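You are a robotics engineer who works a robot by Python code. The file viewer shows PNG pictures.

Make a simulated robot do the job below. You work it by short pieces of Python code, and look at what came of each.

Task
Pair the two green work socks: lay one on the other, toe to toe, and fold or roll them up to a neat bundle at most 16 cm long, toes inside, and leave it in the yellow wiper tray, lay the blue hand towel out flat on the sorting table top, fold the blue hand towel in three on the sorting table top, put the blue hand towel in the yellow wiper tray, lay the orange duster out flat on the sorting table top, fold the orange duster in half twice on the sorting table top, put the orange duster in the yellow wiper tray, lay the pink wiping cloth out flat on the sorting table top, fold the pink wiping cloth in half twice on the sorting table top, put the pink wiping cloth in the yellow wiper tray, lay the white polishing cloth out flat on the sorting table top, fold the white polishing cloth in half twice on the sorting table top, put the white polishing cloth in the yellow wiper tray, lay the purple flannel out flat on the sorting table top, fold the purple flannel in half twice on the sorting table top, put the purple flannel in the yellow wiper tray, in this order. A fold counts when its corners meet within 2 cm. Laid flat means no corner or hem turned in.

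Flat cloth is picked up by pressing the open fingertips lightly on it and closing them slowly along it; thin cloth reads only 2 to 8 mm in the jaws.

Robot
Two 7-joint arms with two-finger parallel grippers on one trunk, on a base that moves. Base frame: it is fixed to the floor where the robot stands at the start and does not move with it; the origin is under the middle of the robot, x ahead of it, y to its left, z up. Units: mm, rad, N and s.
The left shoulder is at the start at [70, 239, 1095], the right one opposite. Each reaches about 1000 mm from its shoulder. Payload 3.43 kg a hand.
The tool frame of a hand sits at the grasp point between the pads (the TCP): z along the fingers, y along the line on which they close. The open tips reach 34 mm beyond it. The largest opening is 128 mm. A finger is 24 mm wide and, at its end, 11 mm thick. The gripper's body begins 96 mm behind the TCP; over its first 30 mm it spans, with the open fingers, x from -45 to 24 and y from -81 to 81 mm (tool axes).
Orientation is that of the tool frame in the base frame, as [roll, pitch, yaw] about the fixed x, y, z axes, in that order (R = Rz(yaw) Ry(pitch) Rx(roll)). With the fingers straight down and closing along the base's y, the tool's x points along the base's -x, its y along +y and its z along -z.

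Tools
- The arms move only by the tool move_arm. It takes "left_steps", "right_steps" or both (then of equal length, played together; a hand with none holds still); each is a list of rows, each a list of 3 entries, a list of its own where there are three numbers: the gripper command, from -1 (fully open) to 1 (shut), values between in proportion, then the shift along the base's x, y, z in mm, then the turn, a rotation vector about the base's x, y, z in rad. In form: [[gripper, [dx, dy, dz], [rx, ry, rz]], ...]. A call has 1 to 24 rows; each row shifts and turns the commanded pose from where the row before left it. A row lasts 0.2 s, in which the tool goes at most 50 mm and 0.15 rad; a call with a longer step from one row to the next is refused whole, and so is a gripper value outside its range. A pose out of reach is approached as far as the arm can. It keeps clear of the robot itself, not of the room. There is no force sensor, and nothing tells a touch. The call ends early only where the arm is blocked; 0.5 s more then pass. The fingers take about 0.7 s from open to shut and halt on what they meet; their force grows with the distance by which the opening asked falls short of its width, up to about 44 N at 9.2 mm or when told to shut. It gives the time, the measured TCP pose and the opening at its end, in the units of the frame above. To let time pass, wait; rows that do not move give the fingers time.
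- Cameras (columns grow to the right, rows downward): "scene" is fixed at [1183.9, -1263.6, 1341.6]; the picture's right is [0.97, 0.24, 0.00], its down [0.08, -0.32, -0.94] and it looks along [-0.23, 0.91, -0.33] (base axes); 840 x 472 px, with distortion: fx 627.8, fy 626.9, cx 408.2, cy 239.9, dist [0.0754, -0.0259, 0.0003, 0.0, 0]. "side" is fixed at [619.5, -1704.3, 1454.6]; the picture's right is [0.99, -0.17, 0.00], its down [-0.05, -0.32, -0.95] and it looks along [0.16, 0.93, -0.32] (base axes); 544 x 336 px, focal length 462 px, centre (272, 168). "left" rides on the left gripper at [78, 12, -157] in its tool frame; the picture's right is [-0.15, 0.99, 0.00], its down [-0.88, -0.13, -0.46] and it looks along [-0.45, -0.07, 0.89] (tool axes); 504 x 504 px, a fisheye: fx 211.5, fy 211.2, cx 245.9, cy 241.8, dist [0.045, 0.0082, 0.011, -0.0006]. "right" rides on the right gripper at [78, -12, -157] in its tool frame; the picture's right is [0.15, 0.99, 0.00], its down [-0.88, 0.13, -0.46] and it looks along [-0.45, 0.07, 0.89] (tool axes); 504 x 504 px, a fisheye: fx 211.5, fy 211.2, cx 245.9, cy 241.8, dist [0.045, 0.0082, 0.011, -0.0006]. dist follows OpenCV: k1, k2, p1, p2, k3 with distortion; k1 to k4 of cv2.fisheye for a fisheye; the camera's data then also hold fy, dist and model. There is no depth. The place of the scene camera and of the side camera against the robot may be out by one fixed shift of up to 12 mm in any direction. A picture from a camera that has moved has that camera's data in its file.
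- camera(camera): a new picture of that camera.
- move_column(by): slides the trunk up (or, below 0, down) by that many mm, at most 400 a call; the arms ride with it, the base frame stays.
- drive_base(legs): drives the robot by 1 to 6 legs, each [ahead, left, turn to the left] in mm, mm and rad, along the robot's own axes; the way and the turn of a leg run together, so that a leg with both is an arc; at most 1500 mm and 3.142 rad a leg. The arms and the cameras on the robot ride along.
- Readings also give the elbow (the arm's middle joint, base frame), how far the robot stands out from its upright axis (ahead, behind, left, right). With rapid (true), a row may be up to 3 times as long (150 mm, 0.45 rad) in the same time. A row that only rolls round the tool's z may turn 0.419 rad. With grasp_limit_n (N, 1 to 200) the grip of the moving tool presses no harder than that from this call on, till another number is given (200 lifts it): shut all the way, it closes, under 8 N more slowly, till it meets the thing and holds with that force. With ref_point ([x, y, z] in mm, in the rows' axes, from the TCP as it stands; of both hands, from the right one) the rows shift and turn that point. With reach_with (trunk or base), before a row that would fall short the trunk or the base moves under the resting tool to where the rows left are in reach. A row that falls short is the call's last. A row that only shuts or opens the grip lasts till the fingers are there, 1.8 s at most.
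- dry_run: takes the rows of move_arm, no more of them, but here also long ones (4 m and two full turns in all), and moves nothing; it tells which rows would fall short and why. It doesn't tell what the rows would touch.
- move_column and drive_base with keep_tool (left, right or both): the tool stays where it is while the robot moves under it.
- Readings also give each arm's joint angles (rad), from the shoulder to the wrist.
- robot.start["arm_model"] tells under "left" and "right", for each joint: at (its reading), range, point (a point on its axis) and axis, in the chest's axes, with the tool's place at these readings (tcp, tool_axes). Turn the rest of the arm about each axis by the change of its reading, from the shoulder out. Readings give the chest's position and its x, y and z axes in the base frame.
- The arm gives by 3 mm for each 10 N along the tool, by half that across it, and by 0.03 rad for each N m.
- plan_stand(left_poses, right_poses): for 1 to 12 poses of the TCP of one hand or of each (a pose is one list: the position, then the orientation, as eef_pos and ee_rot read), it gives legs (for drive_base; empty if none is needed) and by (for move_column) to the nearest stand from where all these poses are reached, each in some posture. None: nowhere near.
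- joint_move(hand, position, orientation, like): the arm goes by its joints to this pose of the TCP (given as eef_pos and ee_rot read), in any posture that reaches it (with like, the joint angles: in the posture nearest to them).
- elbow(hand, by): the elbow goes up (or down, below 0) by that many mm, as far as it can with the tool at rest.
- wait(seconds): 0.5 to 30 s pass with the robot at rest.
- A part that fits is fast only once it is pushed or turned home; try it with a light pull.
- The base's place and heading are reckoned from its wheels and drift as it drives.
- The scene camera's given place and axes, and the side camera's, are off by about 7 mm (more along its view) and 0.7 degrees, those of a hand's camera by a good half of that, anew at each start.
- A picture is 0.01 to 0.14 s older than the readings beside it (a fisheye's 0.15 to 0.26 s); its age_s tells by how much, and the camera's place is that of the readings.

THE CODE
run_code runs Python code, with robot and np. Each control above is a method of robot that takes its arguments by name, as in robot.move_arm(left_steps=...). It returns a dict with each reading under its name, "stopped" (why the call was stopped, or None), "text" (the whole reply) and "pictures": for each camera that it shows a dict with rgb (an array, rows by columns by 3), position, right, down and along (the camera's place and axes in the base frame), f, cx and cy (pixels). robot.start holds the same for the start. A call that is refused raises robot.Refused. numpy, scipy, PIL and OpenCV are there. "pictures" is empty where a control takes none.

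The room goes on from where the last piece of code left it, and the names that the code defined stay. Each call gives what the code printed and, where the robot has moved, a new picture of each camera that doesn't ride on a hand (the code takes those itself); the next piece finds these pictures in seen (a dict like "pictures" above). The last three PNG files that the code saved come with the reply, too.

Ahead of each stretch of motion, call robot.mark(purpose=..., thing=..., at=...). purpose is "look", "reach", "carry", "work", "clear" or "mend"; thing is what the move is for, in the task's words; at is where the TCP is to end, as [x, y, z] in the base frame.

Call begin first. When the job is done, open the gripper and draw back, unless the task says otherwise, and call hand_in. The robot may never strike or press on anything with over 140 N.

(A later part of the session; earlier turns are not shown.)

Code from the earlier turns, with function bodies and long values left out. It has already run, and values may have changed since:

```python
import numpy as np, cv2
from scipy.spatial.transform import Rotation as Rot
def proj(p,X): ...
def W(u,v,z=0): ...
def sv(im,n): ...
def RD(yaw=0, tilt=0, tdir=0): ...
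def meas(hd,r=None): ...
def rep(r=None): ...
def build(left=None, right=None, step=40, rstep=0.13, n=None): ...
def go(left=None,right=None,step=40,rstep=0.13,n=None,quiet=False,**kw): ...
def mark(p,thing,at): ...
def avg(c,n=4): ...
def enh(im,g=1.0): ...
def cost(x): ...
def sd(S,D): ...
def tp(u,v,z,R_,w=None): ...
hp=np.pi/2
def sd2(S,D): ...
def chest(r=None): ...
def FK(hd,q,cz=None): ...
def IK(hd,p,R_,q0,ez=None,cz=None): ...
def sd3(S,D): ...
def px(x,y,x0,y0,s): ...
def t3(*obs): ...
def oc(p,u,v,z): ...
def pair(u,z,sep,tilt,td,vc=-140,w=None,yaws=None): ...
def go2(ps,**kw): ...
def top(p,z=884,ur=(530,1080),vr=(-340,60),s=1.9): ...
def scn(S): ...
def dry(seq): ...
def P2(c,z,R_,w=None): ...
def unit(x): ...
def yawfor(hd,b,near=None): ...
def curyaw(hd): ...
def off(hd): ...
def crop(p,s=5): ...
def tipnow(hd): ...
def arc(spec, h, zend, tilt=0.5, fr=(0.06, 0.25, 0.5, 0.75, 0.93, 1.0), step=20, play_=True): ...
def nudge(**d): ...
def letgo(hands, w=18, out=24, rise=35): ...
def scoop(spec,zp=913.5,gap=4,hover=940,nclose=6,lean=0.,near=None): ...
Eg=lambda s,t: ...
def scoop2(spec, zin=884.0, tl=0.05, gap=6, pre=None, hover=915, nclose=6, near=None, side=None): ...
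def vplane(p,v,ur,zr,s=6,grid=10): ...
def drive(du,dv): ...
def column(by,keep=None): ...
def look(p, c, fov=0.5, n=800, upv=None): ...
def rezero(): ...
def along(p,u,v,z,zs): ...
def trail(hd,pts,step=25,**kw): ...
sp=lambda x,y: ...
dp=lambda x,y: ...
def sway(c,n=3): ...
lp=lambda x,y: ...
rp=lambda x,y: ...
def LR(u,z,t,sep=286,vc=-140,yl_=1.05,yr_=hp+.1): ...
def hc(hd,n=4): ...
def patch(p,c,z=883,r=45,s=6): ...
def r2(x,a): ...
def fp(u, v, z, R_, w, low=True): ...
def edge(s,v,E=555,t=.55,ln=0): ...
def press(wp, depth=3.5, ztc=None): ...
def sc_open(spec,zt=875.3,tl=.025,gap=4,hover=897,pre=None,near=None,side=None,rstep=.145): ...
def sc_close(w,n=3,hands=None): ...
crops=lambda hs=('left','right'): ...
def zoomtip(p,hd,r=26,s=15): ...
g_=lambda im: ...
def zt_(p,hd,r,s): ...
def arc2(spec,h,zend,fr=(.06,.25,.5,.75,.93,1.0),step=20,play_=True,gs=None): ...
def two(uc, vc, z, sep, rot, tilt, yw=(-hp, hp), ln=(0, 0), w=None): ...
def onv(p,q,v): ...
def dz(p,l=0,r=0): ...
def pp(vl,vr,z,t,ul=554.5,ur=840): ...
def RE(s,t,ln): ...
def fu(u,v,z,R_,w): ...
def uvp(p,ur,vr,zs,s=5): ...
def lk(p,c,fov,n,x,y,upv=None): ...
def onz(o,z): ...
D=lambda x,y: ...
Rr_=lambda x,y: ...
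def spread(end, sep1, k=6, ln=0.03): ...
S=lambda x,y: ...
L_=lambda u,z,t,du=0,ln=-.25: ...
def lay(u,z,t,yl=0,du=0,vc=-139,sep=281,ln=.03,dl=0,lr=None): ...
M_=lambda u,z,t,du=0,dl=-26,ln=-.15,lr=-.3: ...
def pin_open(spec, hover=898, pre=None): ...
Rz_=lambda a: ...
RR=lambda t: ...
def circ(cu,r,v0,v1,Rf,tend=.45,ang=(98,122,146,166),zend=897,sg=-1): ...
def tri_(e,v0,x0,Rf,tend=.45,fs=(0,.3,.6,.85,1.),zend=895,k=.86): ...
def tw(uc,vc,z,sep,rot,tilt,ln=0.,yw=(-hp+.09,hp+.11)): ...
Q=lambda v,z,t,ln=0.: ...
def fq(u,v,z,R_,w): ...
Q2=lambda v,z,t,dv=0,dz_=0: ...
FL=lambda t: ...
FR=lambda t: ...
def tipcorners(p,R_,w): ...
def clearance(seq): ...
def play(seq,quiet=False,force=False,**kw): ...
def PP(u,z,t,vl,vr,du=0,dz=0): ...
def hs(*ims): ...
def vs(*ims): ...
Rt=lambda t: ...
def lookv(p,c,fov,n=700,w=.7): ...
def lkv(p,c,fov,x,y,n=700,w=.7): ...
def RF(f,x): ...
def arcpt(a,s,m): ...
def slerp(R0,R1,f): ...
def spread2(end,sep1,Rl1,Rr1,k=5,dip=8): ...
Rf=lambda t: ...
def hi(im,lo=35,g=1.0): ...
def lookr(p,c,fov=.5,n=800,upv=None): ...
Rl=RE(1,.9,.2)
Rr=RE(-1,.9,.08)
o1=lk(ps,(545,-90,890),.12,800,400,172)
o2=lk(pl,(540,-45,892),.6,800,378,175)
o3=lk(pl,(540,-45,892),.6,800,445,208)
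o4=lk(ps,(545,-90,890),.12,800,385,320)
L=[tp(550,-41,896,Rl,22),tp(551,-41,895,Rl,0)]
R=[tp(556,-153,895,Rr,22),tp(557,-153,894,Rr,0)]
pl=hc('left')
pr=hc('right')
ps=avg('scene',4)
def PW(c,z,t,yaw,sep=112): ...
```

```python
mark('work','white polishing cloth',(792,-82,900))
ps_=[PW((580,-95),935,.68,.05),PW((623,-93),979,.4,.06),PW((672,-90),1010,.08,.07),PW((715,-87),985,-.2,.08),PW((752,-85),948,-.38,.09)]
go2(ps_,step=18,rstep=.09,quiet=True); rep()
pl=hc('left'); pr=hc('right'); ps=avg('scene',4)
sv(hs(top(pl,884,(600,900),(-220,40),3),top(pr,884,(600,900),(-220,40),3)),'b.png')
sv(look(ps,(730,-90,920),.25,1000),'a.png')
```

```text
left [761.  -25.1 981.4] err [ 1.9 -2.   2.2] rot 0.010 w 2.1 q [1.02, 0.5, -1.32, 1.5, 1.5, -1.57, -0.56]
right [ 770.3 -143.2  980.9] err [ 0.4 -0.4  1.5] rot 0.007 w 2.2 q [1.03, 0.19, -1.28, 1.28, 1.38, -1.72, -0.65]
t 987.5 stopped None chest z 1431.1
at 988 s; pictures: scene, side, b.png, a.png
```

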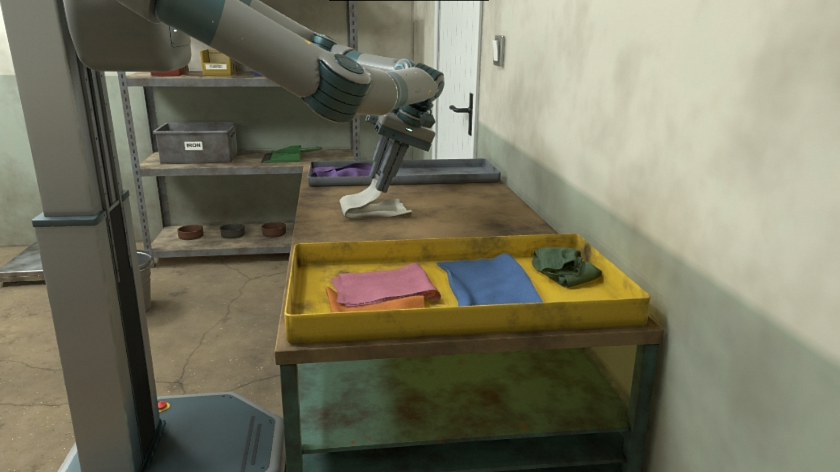

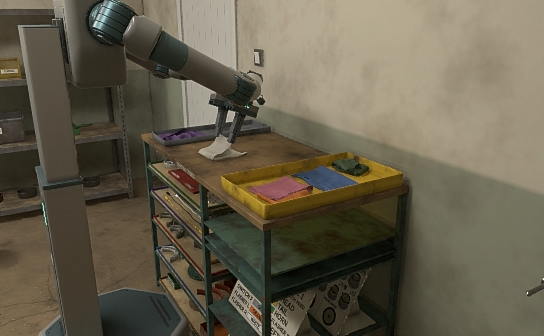

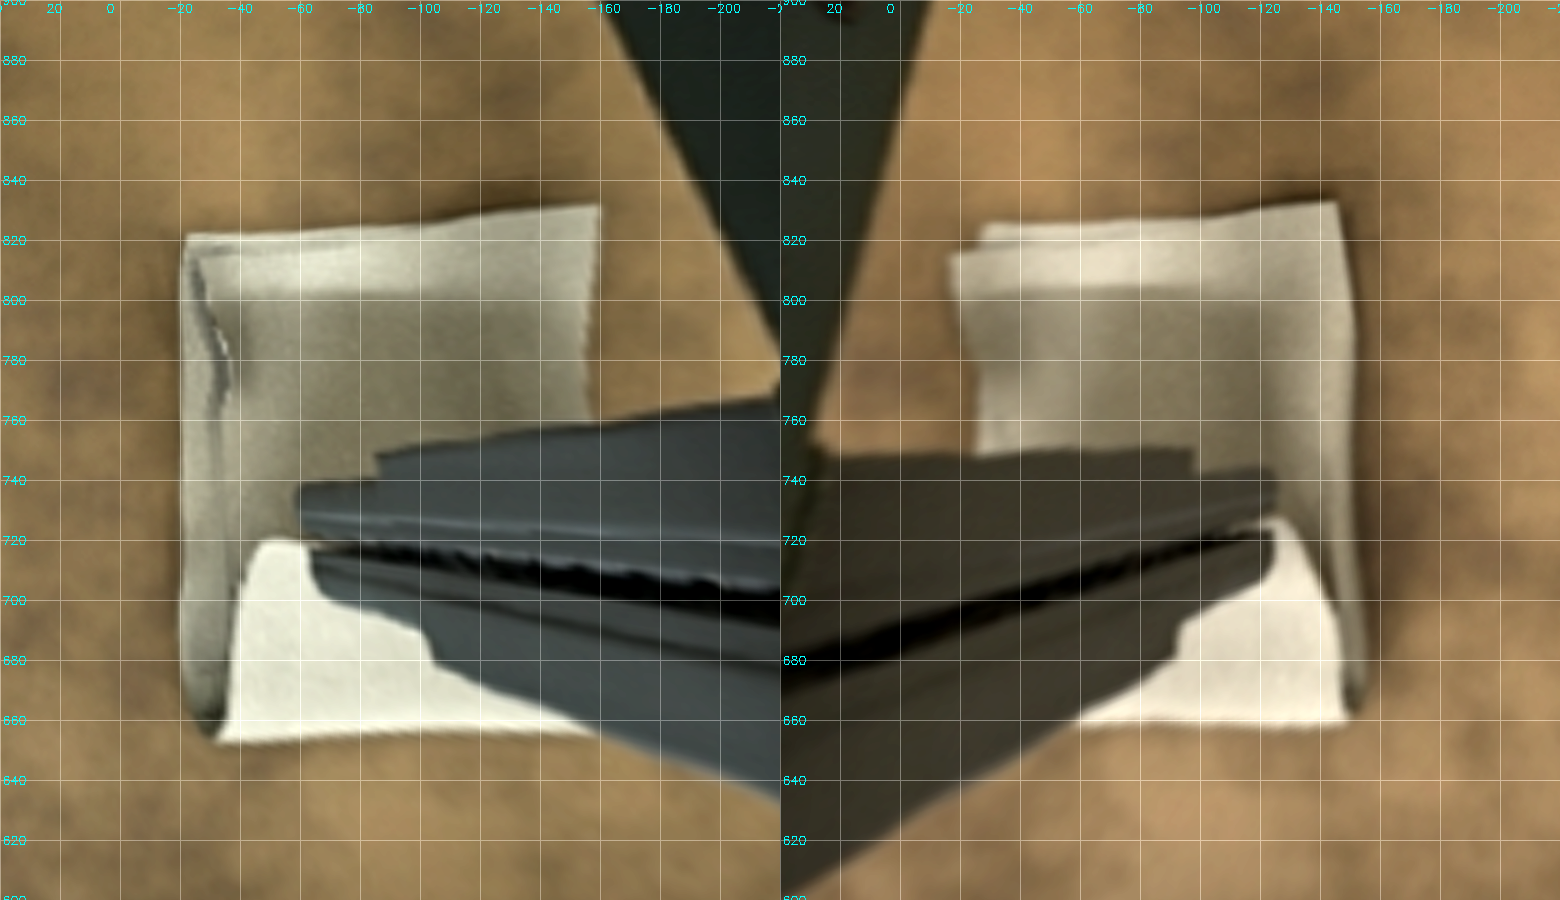

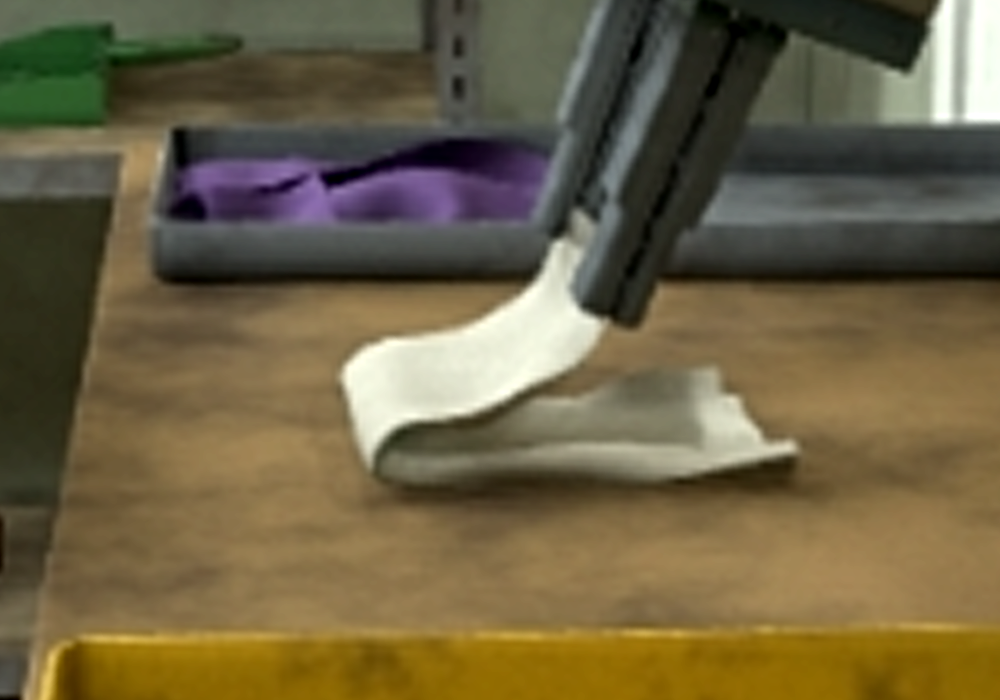

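```python
ps_=[PW((778,-87),922,-.5,.1),PW((797,-89),903,-.55,.11)]
go2(ps_,step=12,rstep=.07,quiet=True); rep()
pl=hc('left'); pr=hc('right'); ps=avg('scene',4)
sv(hs(top(pl,886,(640,900),(-200,20),3.6),top(pr,886,(640,900),(-200,20),3.6)),'b.png')
sv(look(ps,(750,-90,900),.2,1000),'a.png')
```

```text
left [810.5 -28.7 933. ] err [ 2.5 -1.9  1.4] rot 0.008 w 2.1 q [1.04, 0.29, -1.32, 0.96, 1.58, -1.65, -0.88]
right [ 821.1 -147.4  932.9] err [-0.  -1.8  1.1] rot 0.007 w 2.2 q [1.09, -0.08, -1.31, 0.53, 1.4, -1.74, -1.12]
t 990.8 stopped None chest z 1429.6
at 991 s; pictures: scene, side, b.png, a.png
```

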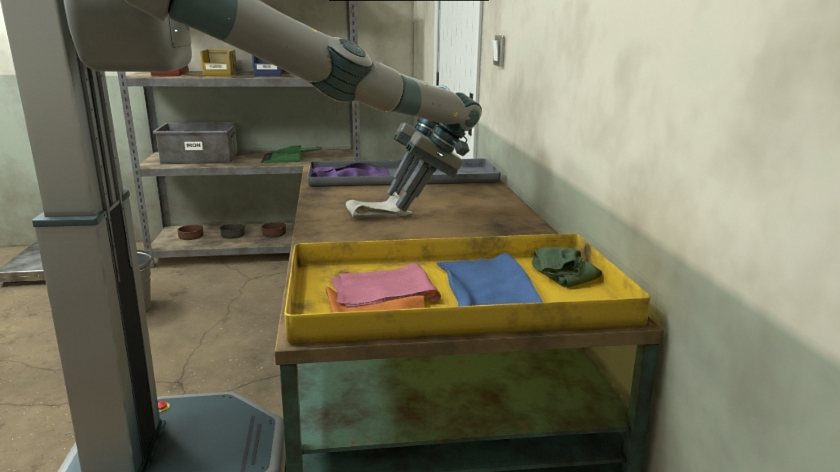

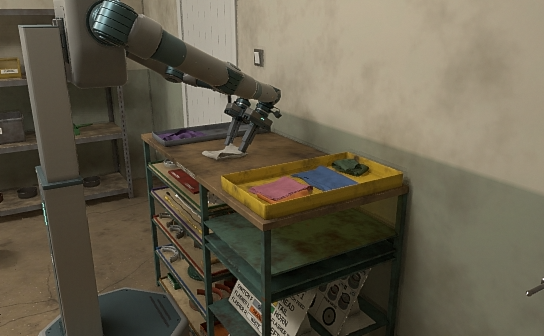

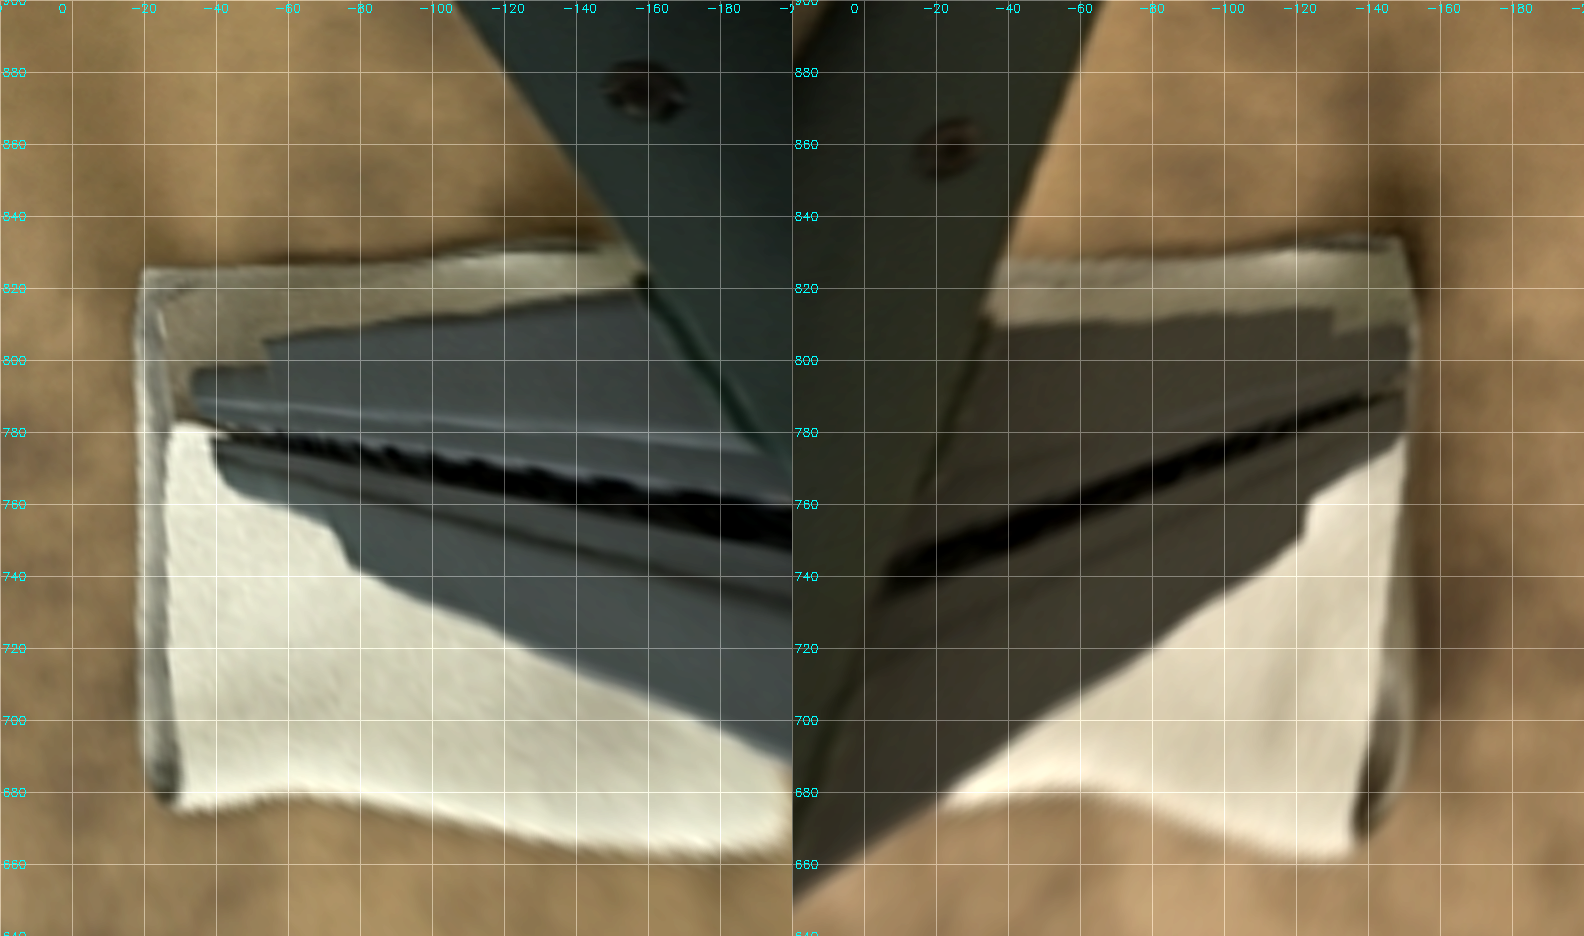

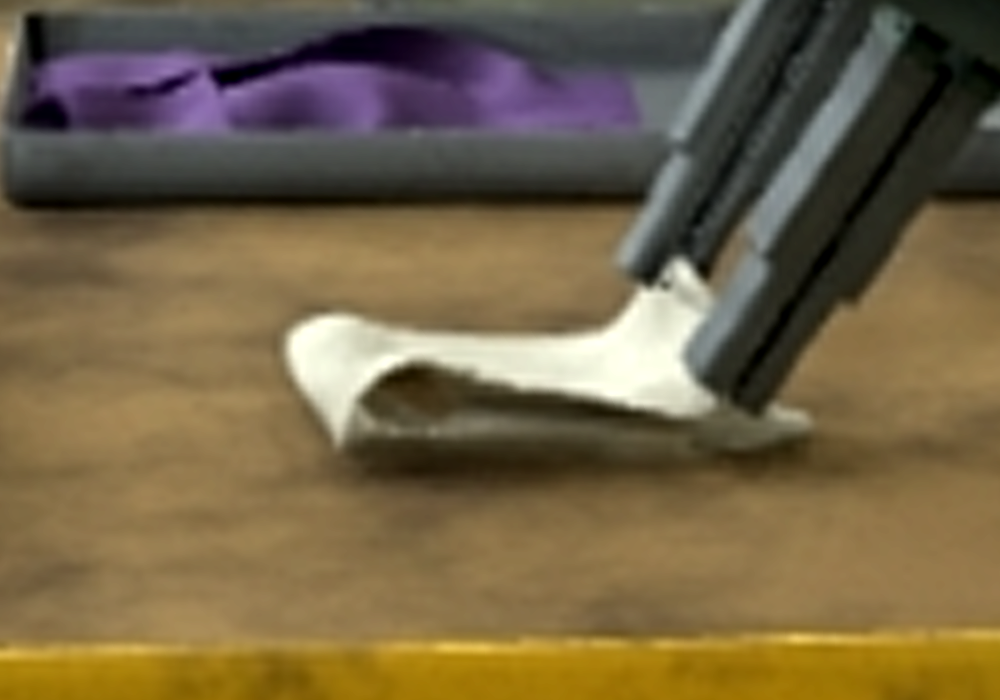

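```python
def slit(p,hd,x=11,s=14):
    P_,R_,w=meas(hd); P_=W(*P_)
    zz=np.arange(-15,45,1/s); yy=np.arange(-14,14,1/s); Zz,Yy=np.meshgrid(zz,yy)
    X=P_+R_.apply(np.stack([np.full_like(Zz,x),Yy,Zz],-1).reshape(-1,3)).reshape(Zz.shape+(3,))
    q=proj(p,X).astype(np.float32); im=enh(cv2.remap(p['rgb'],q[...,0],q[...,1],cv2.INTER_CUBIC),.6).copy()
    for b in range(0,50,10):
        xx=int((34-b+15)*s); cv2.line(im,(xx,0),(xx,30),(0,255,255),1); cv2.putText(im,str(b),(xx+2,28),0,.6,(0,255,255),1)
    return im
pl=hc('left',10); pr=hc('right',10); ps=avg('scene',8); pd=avg('side',8)
sv(hs(slit(pl,'left'),slit(pr,'right')),'a.png')
sv(hs(look(ps,(805,-90,905),.09,900),look(pd,(805,-90,905),.09,900)),'b.png')
```

```text
at 991 s; pictures: a.png, b.png
```

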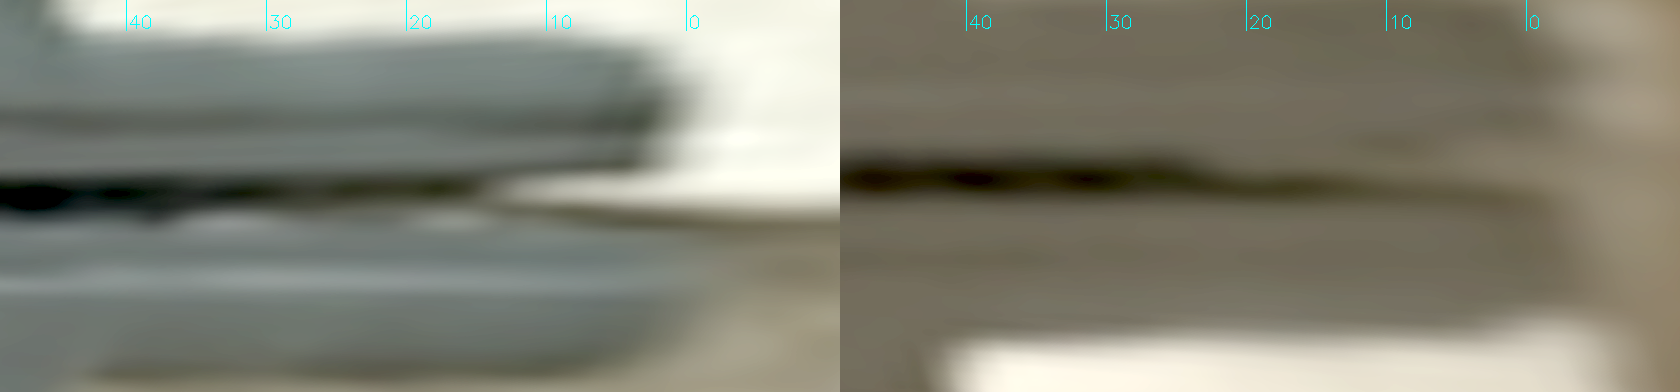

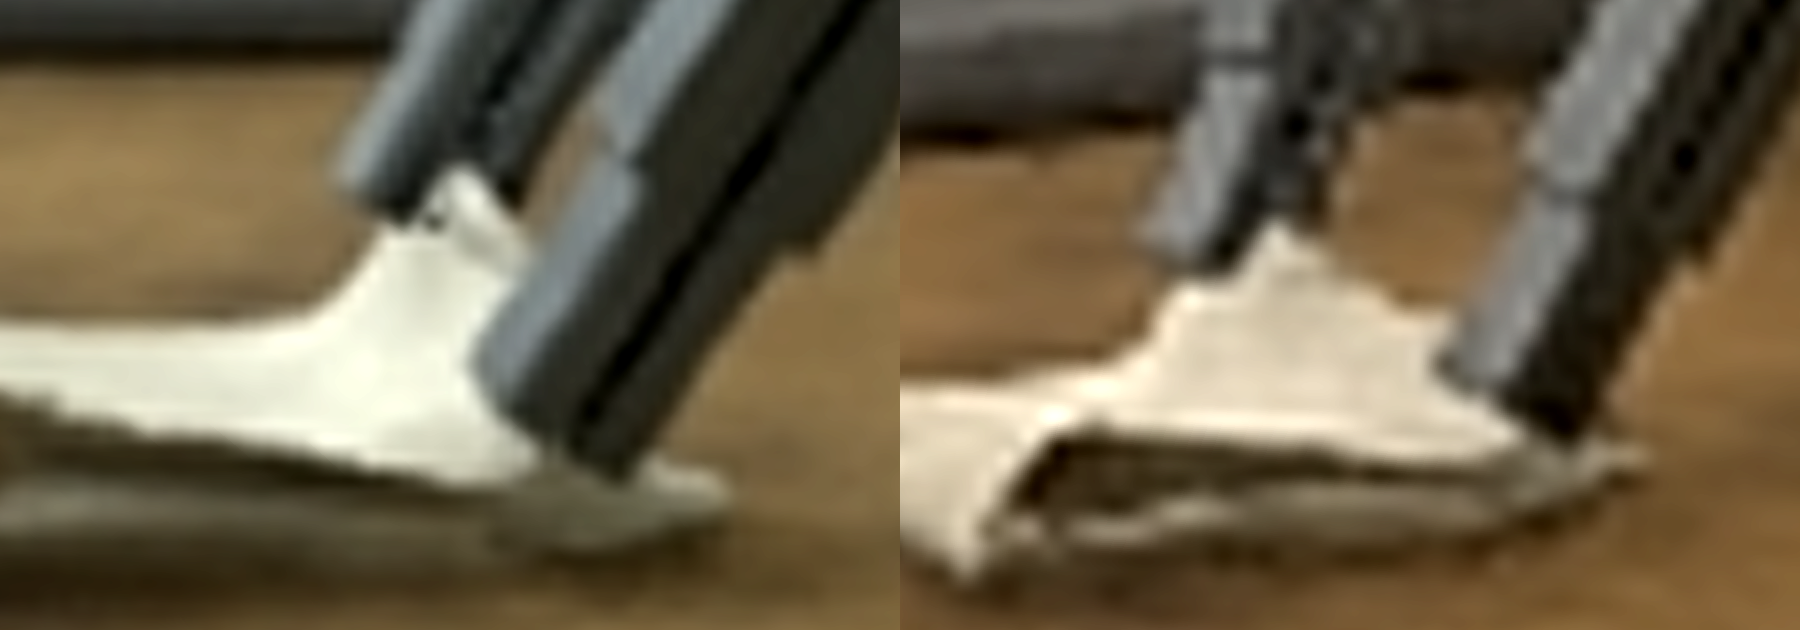

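```python
ps_=[PW((804,-86),899,-.5,.11)]
go2(ps_,step=5,rstep=.04,quiet=True)
pl=hc('left'); pr=hc('right')
sv(hs(top(pl,886,(740,880),(-180,0),4.4),top(pr,886,(740,880),(-180,0),4.4)),'a.png')
mark('clear','white polishing cloth',(830,-86,950))
wp={}
for hd,s,ln in (('left',1,.16),('right',-1,.1)):
    t0=tipnow(hd); Ry=Rot.from_euler('z',.11)
    wp[hd]=[fp(t0[0]+1,t0[1],t0[2],Ry*RE(s,-.48,ln),16),fp(t0[0]+24,t0[1]+2,t0[2]+1,Ry*RE(s,-.3,ln),16),fp(t0[0]+36,t0[1]+3,t0[2]+4,Ry*RE(s,-.18,ln),16),fp(t0[0]+36,t0[1]+3+s*8,t0[2]+50,Ry*RE(s,-.1,ln),16)]
go(**wp,step=[10,10,10,20],n=[2,0,0,0],rstep=.08,quiet=True); rep()
pl=hc('left'); pr=hc('right'); ps=avg('scene',4)
sv(hs(top(pl,888,(640,900),(-200,20),3.6),top(pr,888,(640,900),(-200,20),3.6)),'b.png')
sv(look(ps,(750,-90,900),.2,1000),'c.png')
```

```text
left [831.1 -16.6 983.3] err [ 2.4 -2.2  0.1] rot 0.006 w 16.0 q [1.07, 0.51, -1.34, 1.51, 1.31, -1.42, -0.53]
right [ 842.1 -151.2  983.5] err [ 0.1 -0.6  0. ] rot 0.005 w 16.0 q [1.08, 0.22, -1.32, 1.3, 1.22, -1.54, -0.68]
t 995.1 stopped None chest z 1431.8
at 995 s; pictures: scene, side, a.png, b.png, c.png
```

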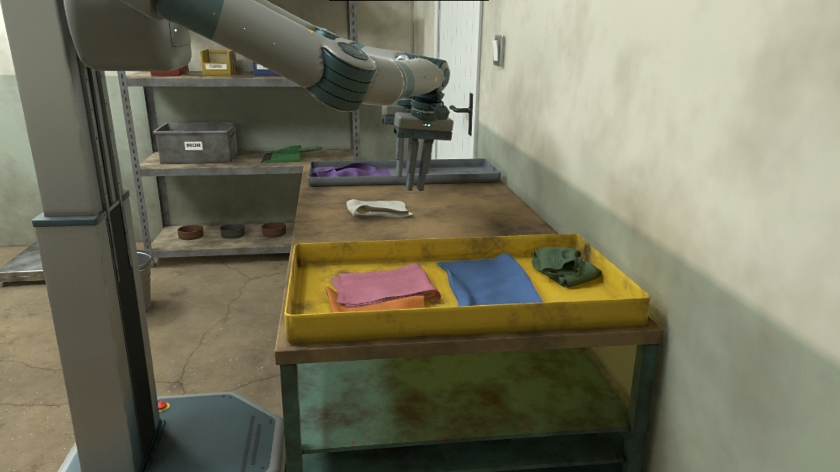

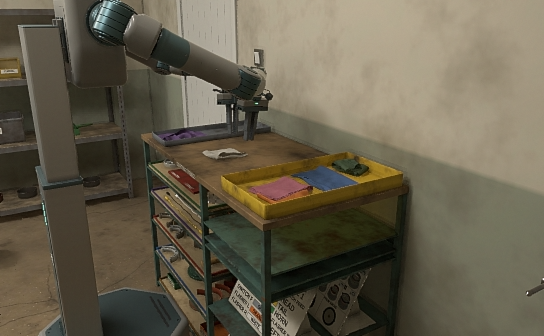

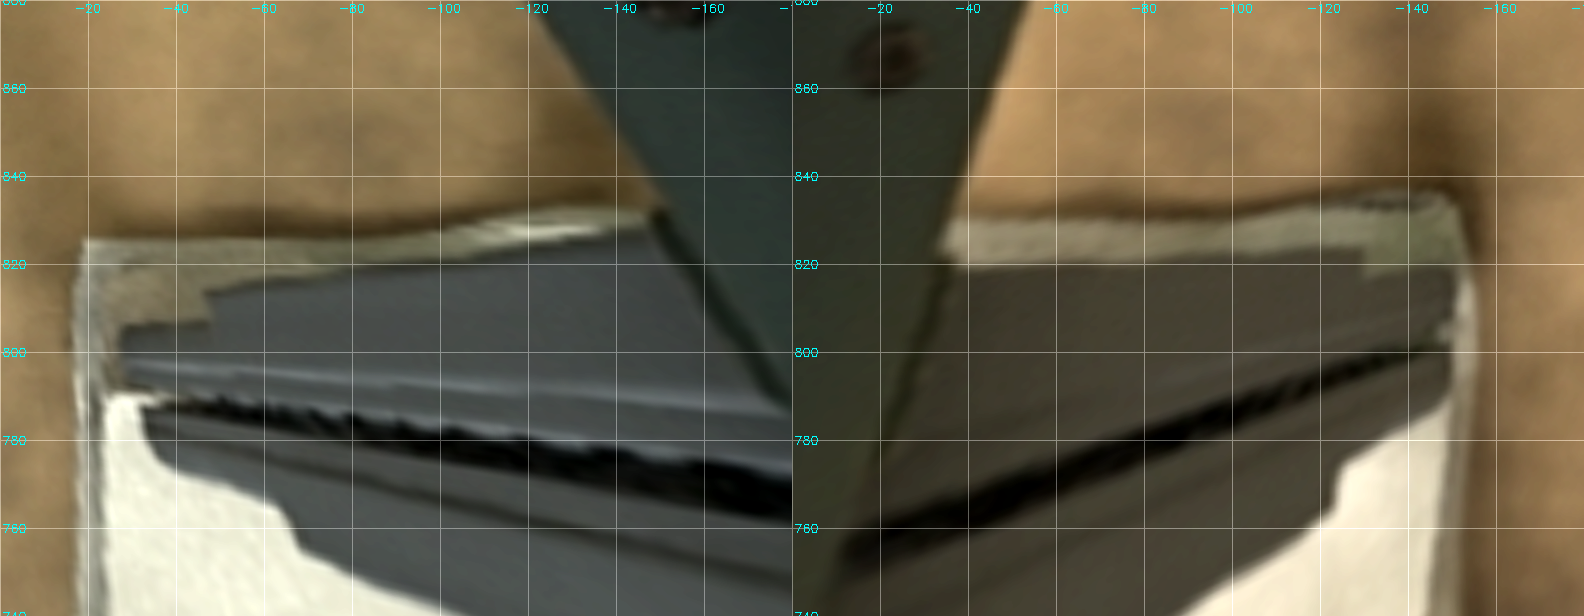

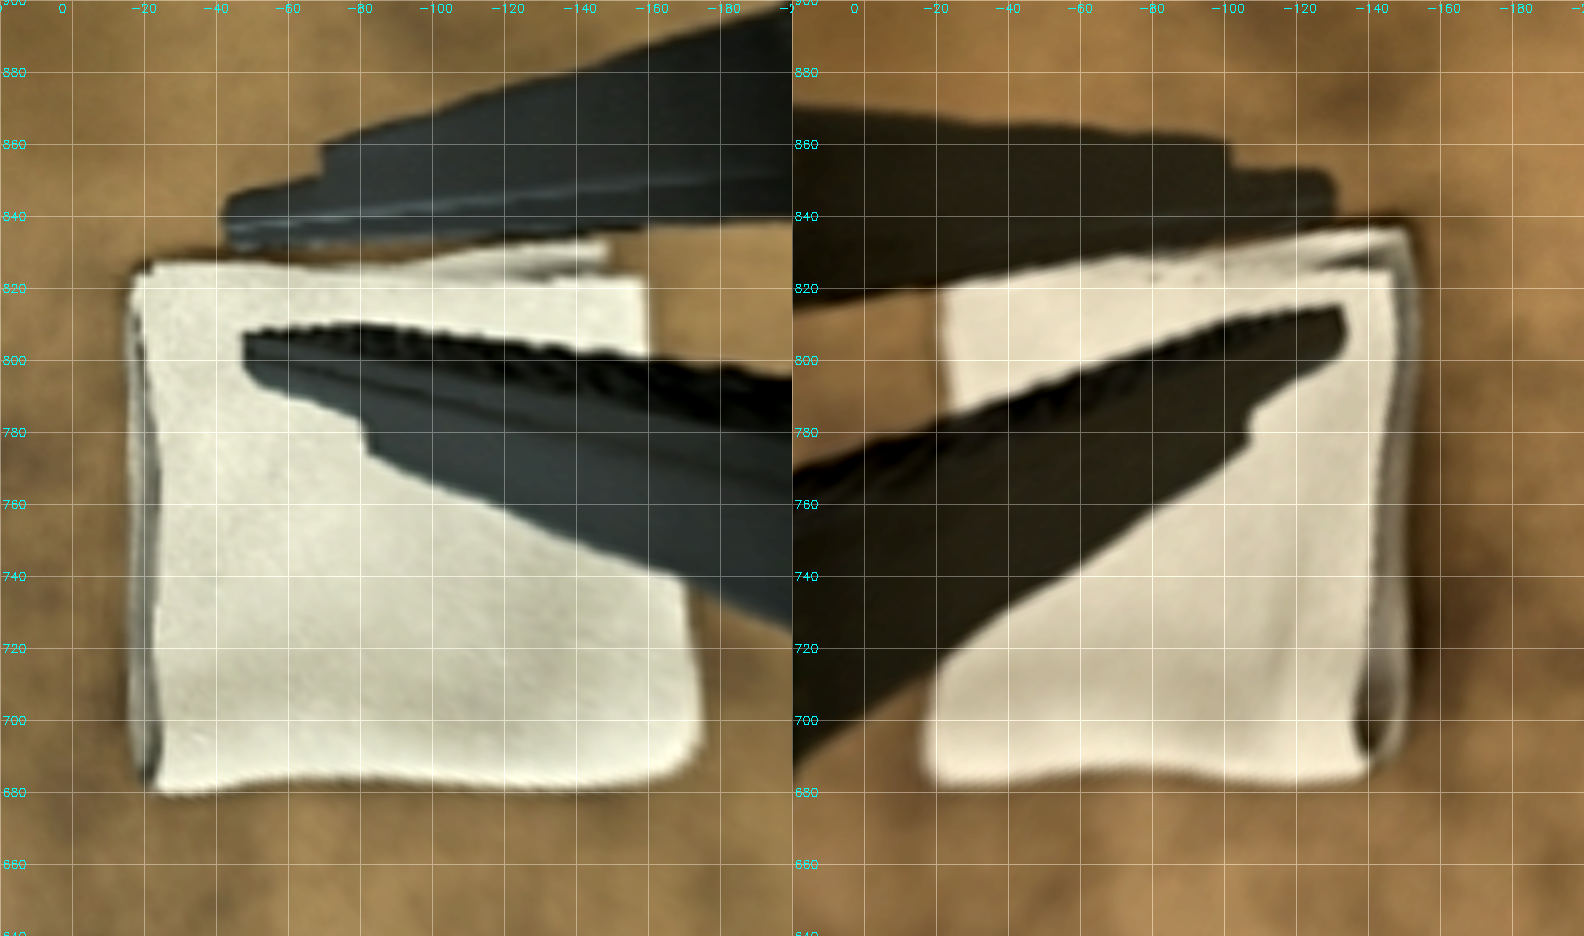

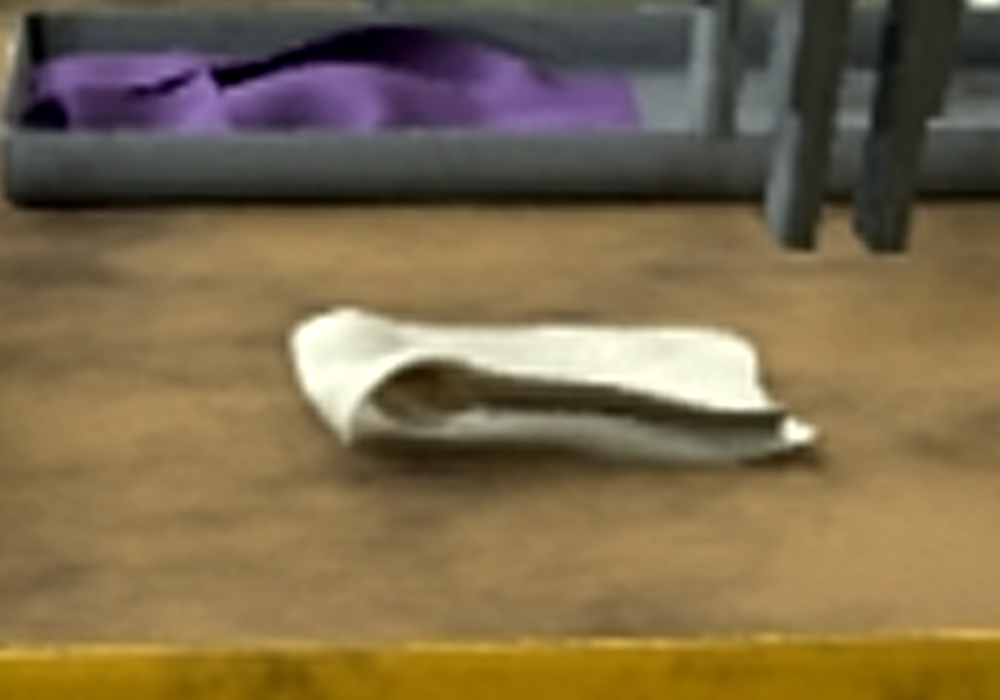

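```python
pl=hc('left',10); pr=hc('right',10); ps=avg('scene',8); pd=avg('side',8)
sv(hs(look(pl,(810,-25,890),.3,900),look(pr,(815,-140,890),.3,900)),'a.png')
sv(hs(look(pl,(695,-25,890),.3,900),look(pr,(700,-140,895),.3,900)),'b.png')
sv(hs(top(ps,895,(560,1140),(-780,-430),1.5),look(pd,(750,-90,890),.13,900)),'c.png')
print(t3(lk(ps,(750,-90,900),.2,1000,430,360),(pr,proj(pr,W(700,-137,888)))))
```

```text
(array([ 723.3, -150.5,  916.1]), [2.0, 2.0])
at 995 s; pictures: a.png, b.png, c.png
```

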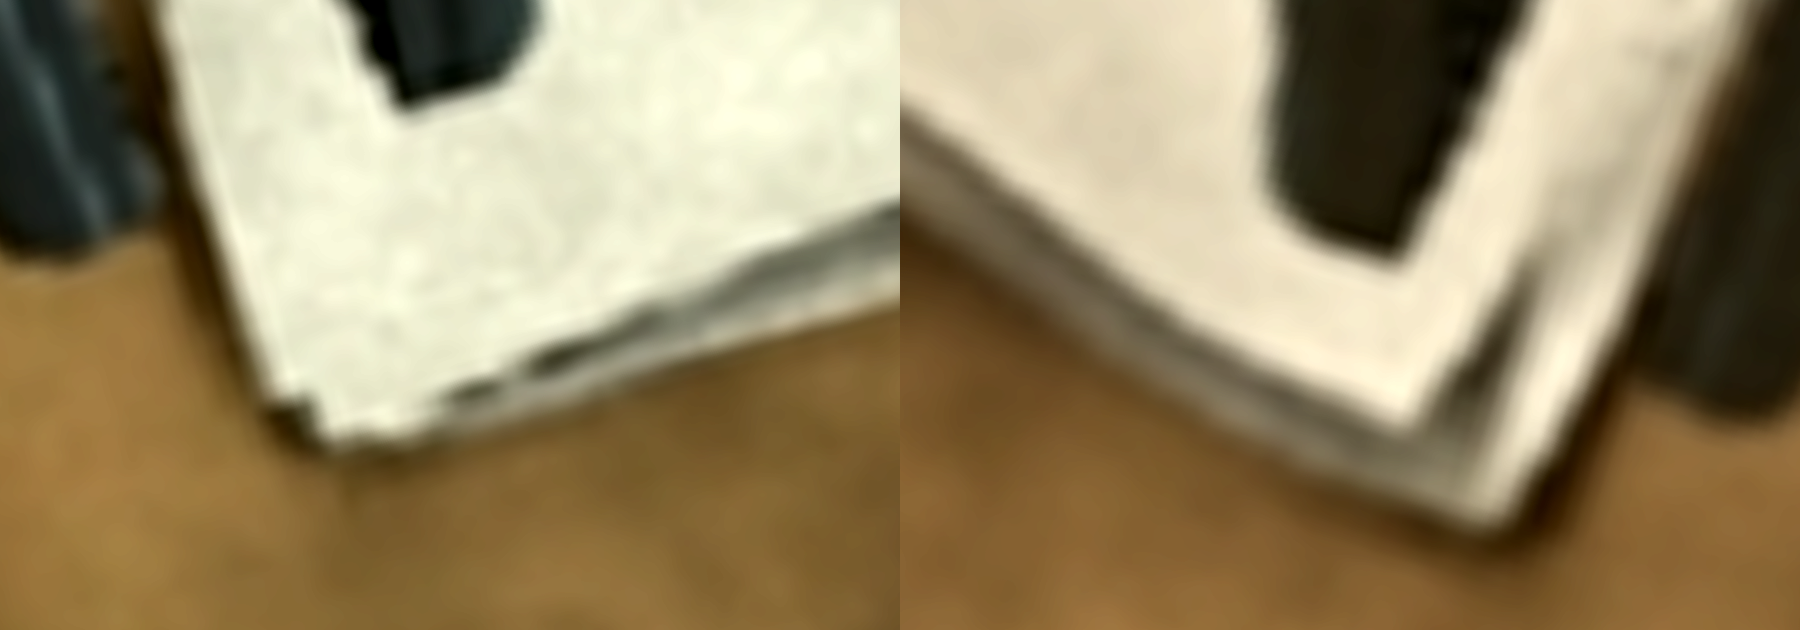

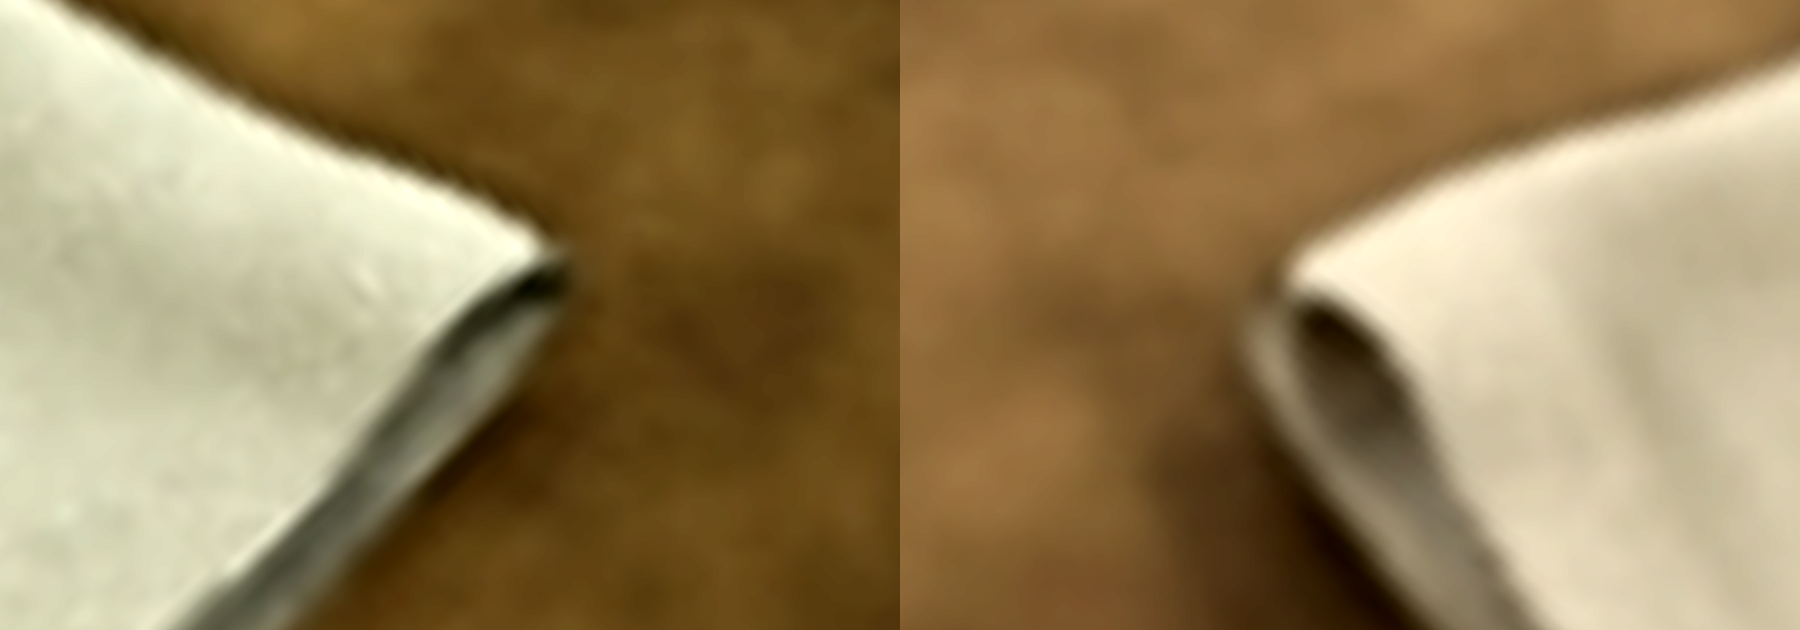

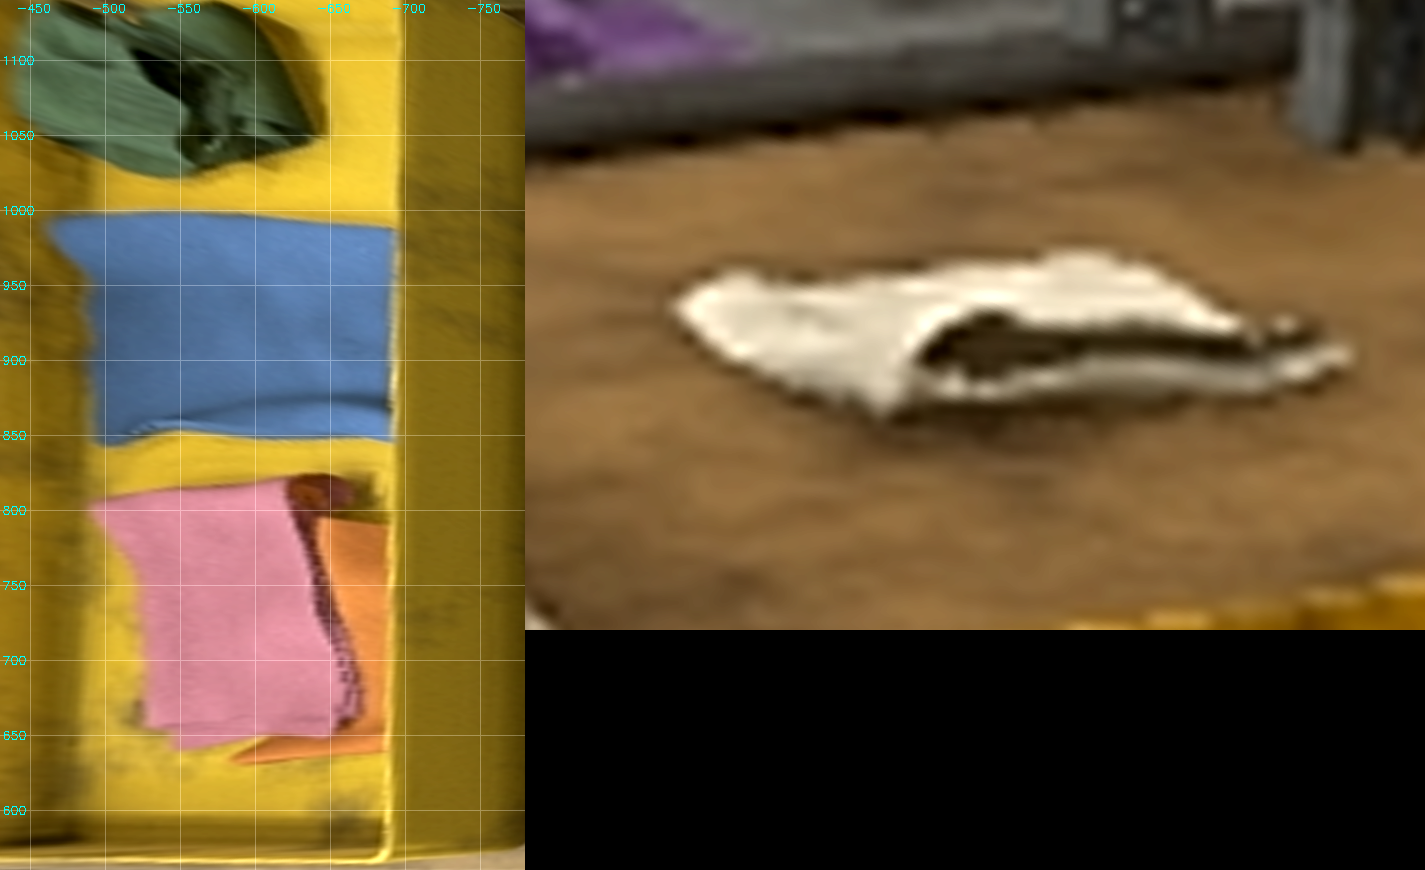

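```python
mark('reach','white polishing cloth',(692,-88,882))
Rg=RD(hp+.03,.08,0); Rp=RD(-hp,.1,0)
w=42; ui=711; vv=-89
go([tp(820,60,1000,RD(-hp,0,0),40),tp(770,215,1020,Rp,48),None],
   [tp(770,-125,960,RD(hp+.06,0,0),30),tp(ui-w/2,vv,935,Rg,w),tp(ui-w/2,vv,912,Rg,w)],step=[35,35,12],quiet=True)
go(None,[tp(ui-w/2,vv,890,Rg,w),tp(ui-w/2,vv,882.2,Rg,w)],step=[8,4],quiet=True); rep()
pr=hc('right',6); ps=avg('scene',4)
sv(hs(top(pr,888,(640,900),(-200,20),3.4),look(ps,(750,-90,900),.2,1000)),'a.png')
```

```text
left [ 769.8  214.  1054.6] err [ 3.2 -1.   0.8] rot 0.003 w 48.1 q [1.11, 1.04, -1.34, 1.95, 1.22, -1.43, -0.66]
right [689.1 -89.5 916.5] err [ 1.8 -0.5  0.4] rot 0.009 w 42.1 q [0.91, 0.18, -1.53, 1.72, 0.84, -1.58, -0.09]
t 999.4 stopped None chest z 1430.2
at 999 s; pictures: scene, side, a.png
```

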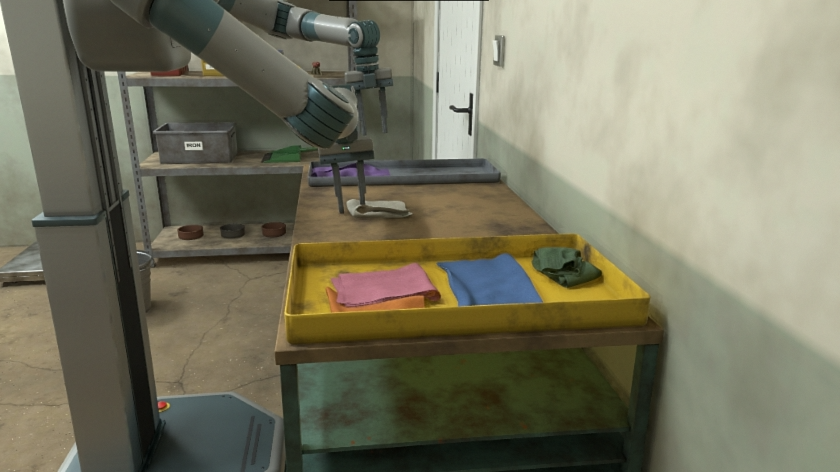

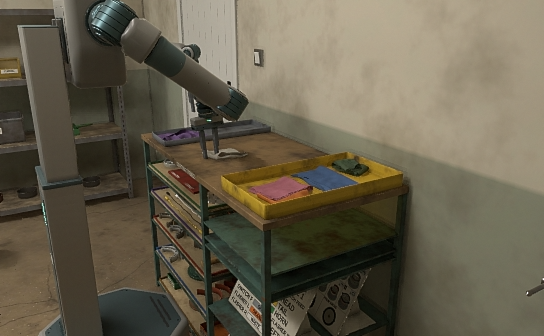

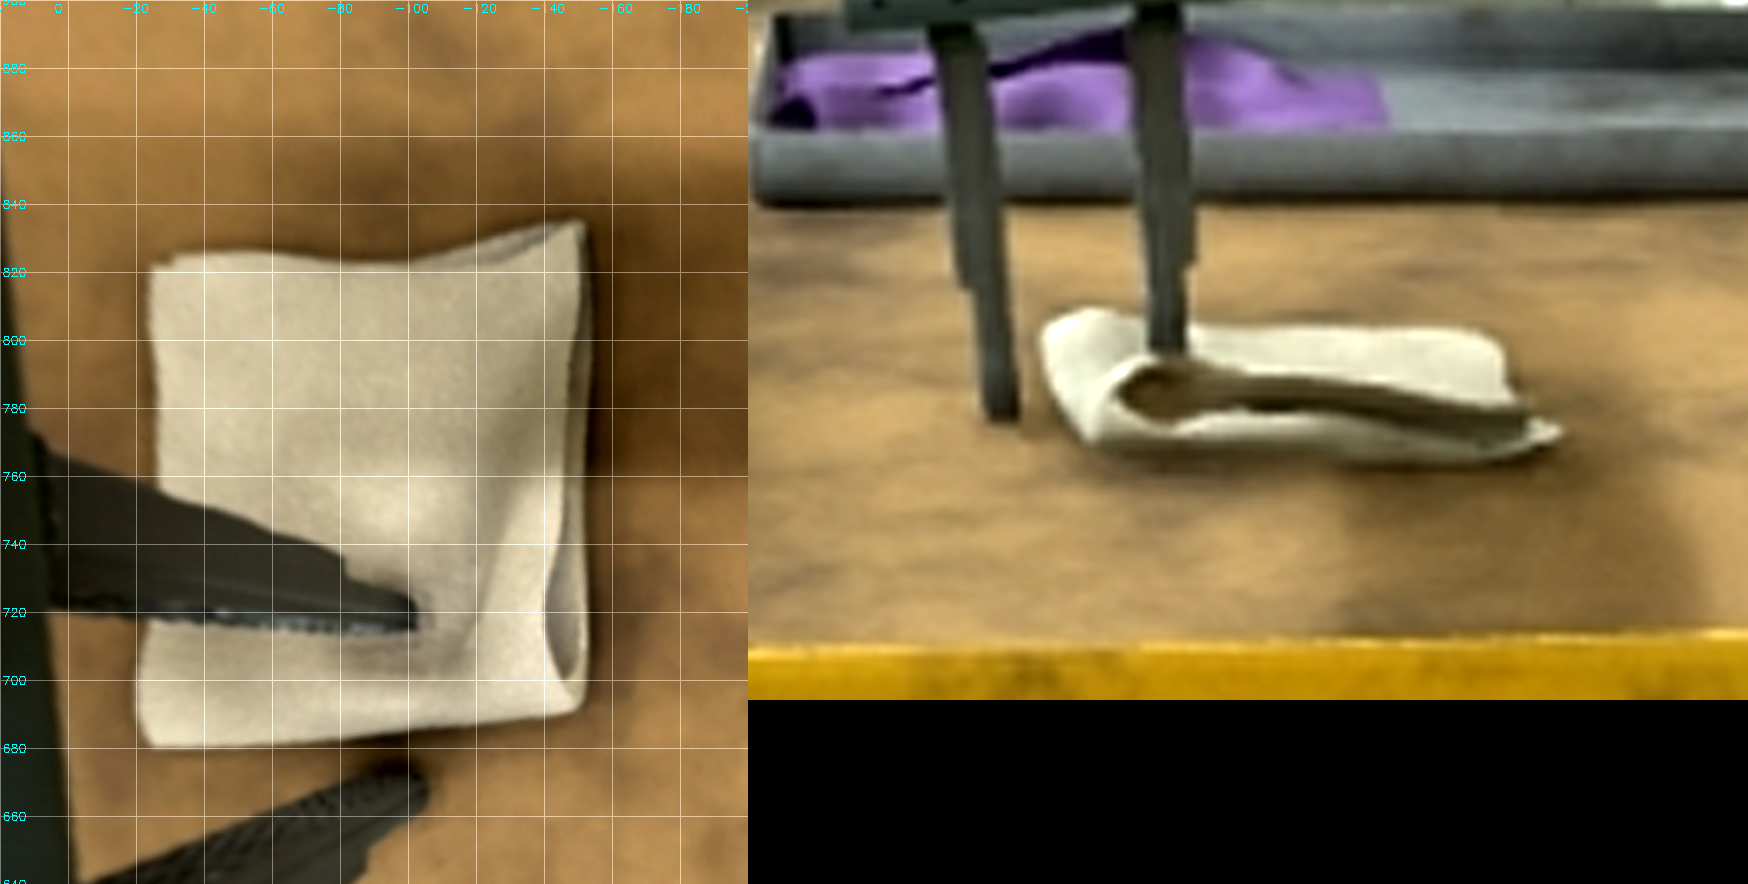

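```python
go(None,[tp(ui-12,vv,882.4,Rg,24),tp(ui-2,vv,883.4,Rg,0)],n=[3,5],quiet=True); rep()
pr=hc('right',6); ps=avg('scene',4); pl=hc('left',8)
sv(hs(top(pr,888,(640,900),(-200,20),3.4),look(ps,(750,-90,900),.2,1000)),'a.png')
sv(top(pl,890,(540,900),(120,430),3),'b.png')
```

```text
left [ 769.8  214.  1054.6] err [ 3.2 -1.   0.8] rot 0.003 w 48.1 q [1.11, 1.04, -1.34, 1.95, 1.22, -1.43, -0.66]
right [706.8 -89.  918.1] err [ 0.5 -0.   0.8] rot 0.010 w 1.8 q [0.93, 0.18, -1.51, 1.67, 0.86, -1.56, -0.14]
t 1001.6 stopped None chest z 1430.2
at 1002 s; pictures: scene, side, a.png, b.png
```

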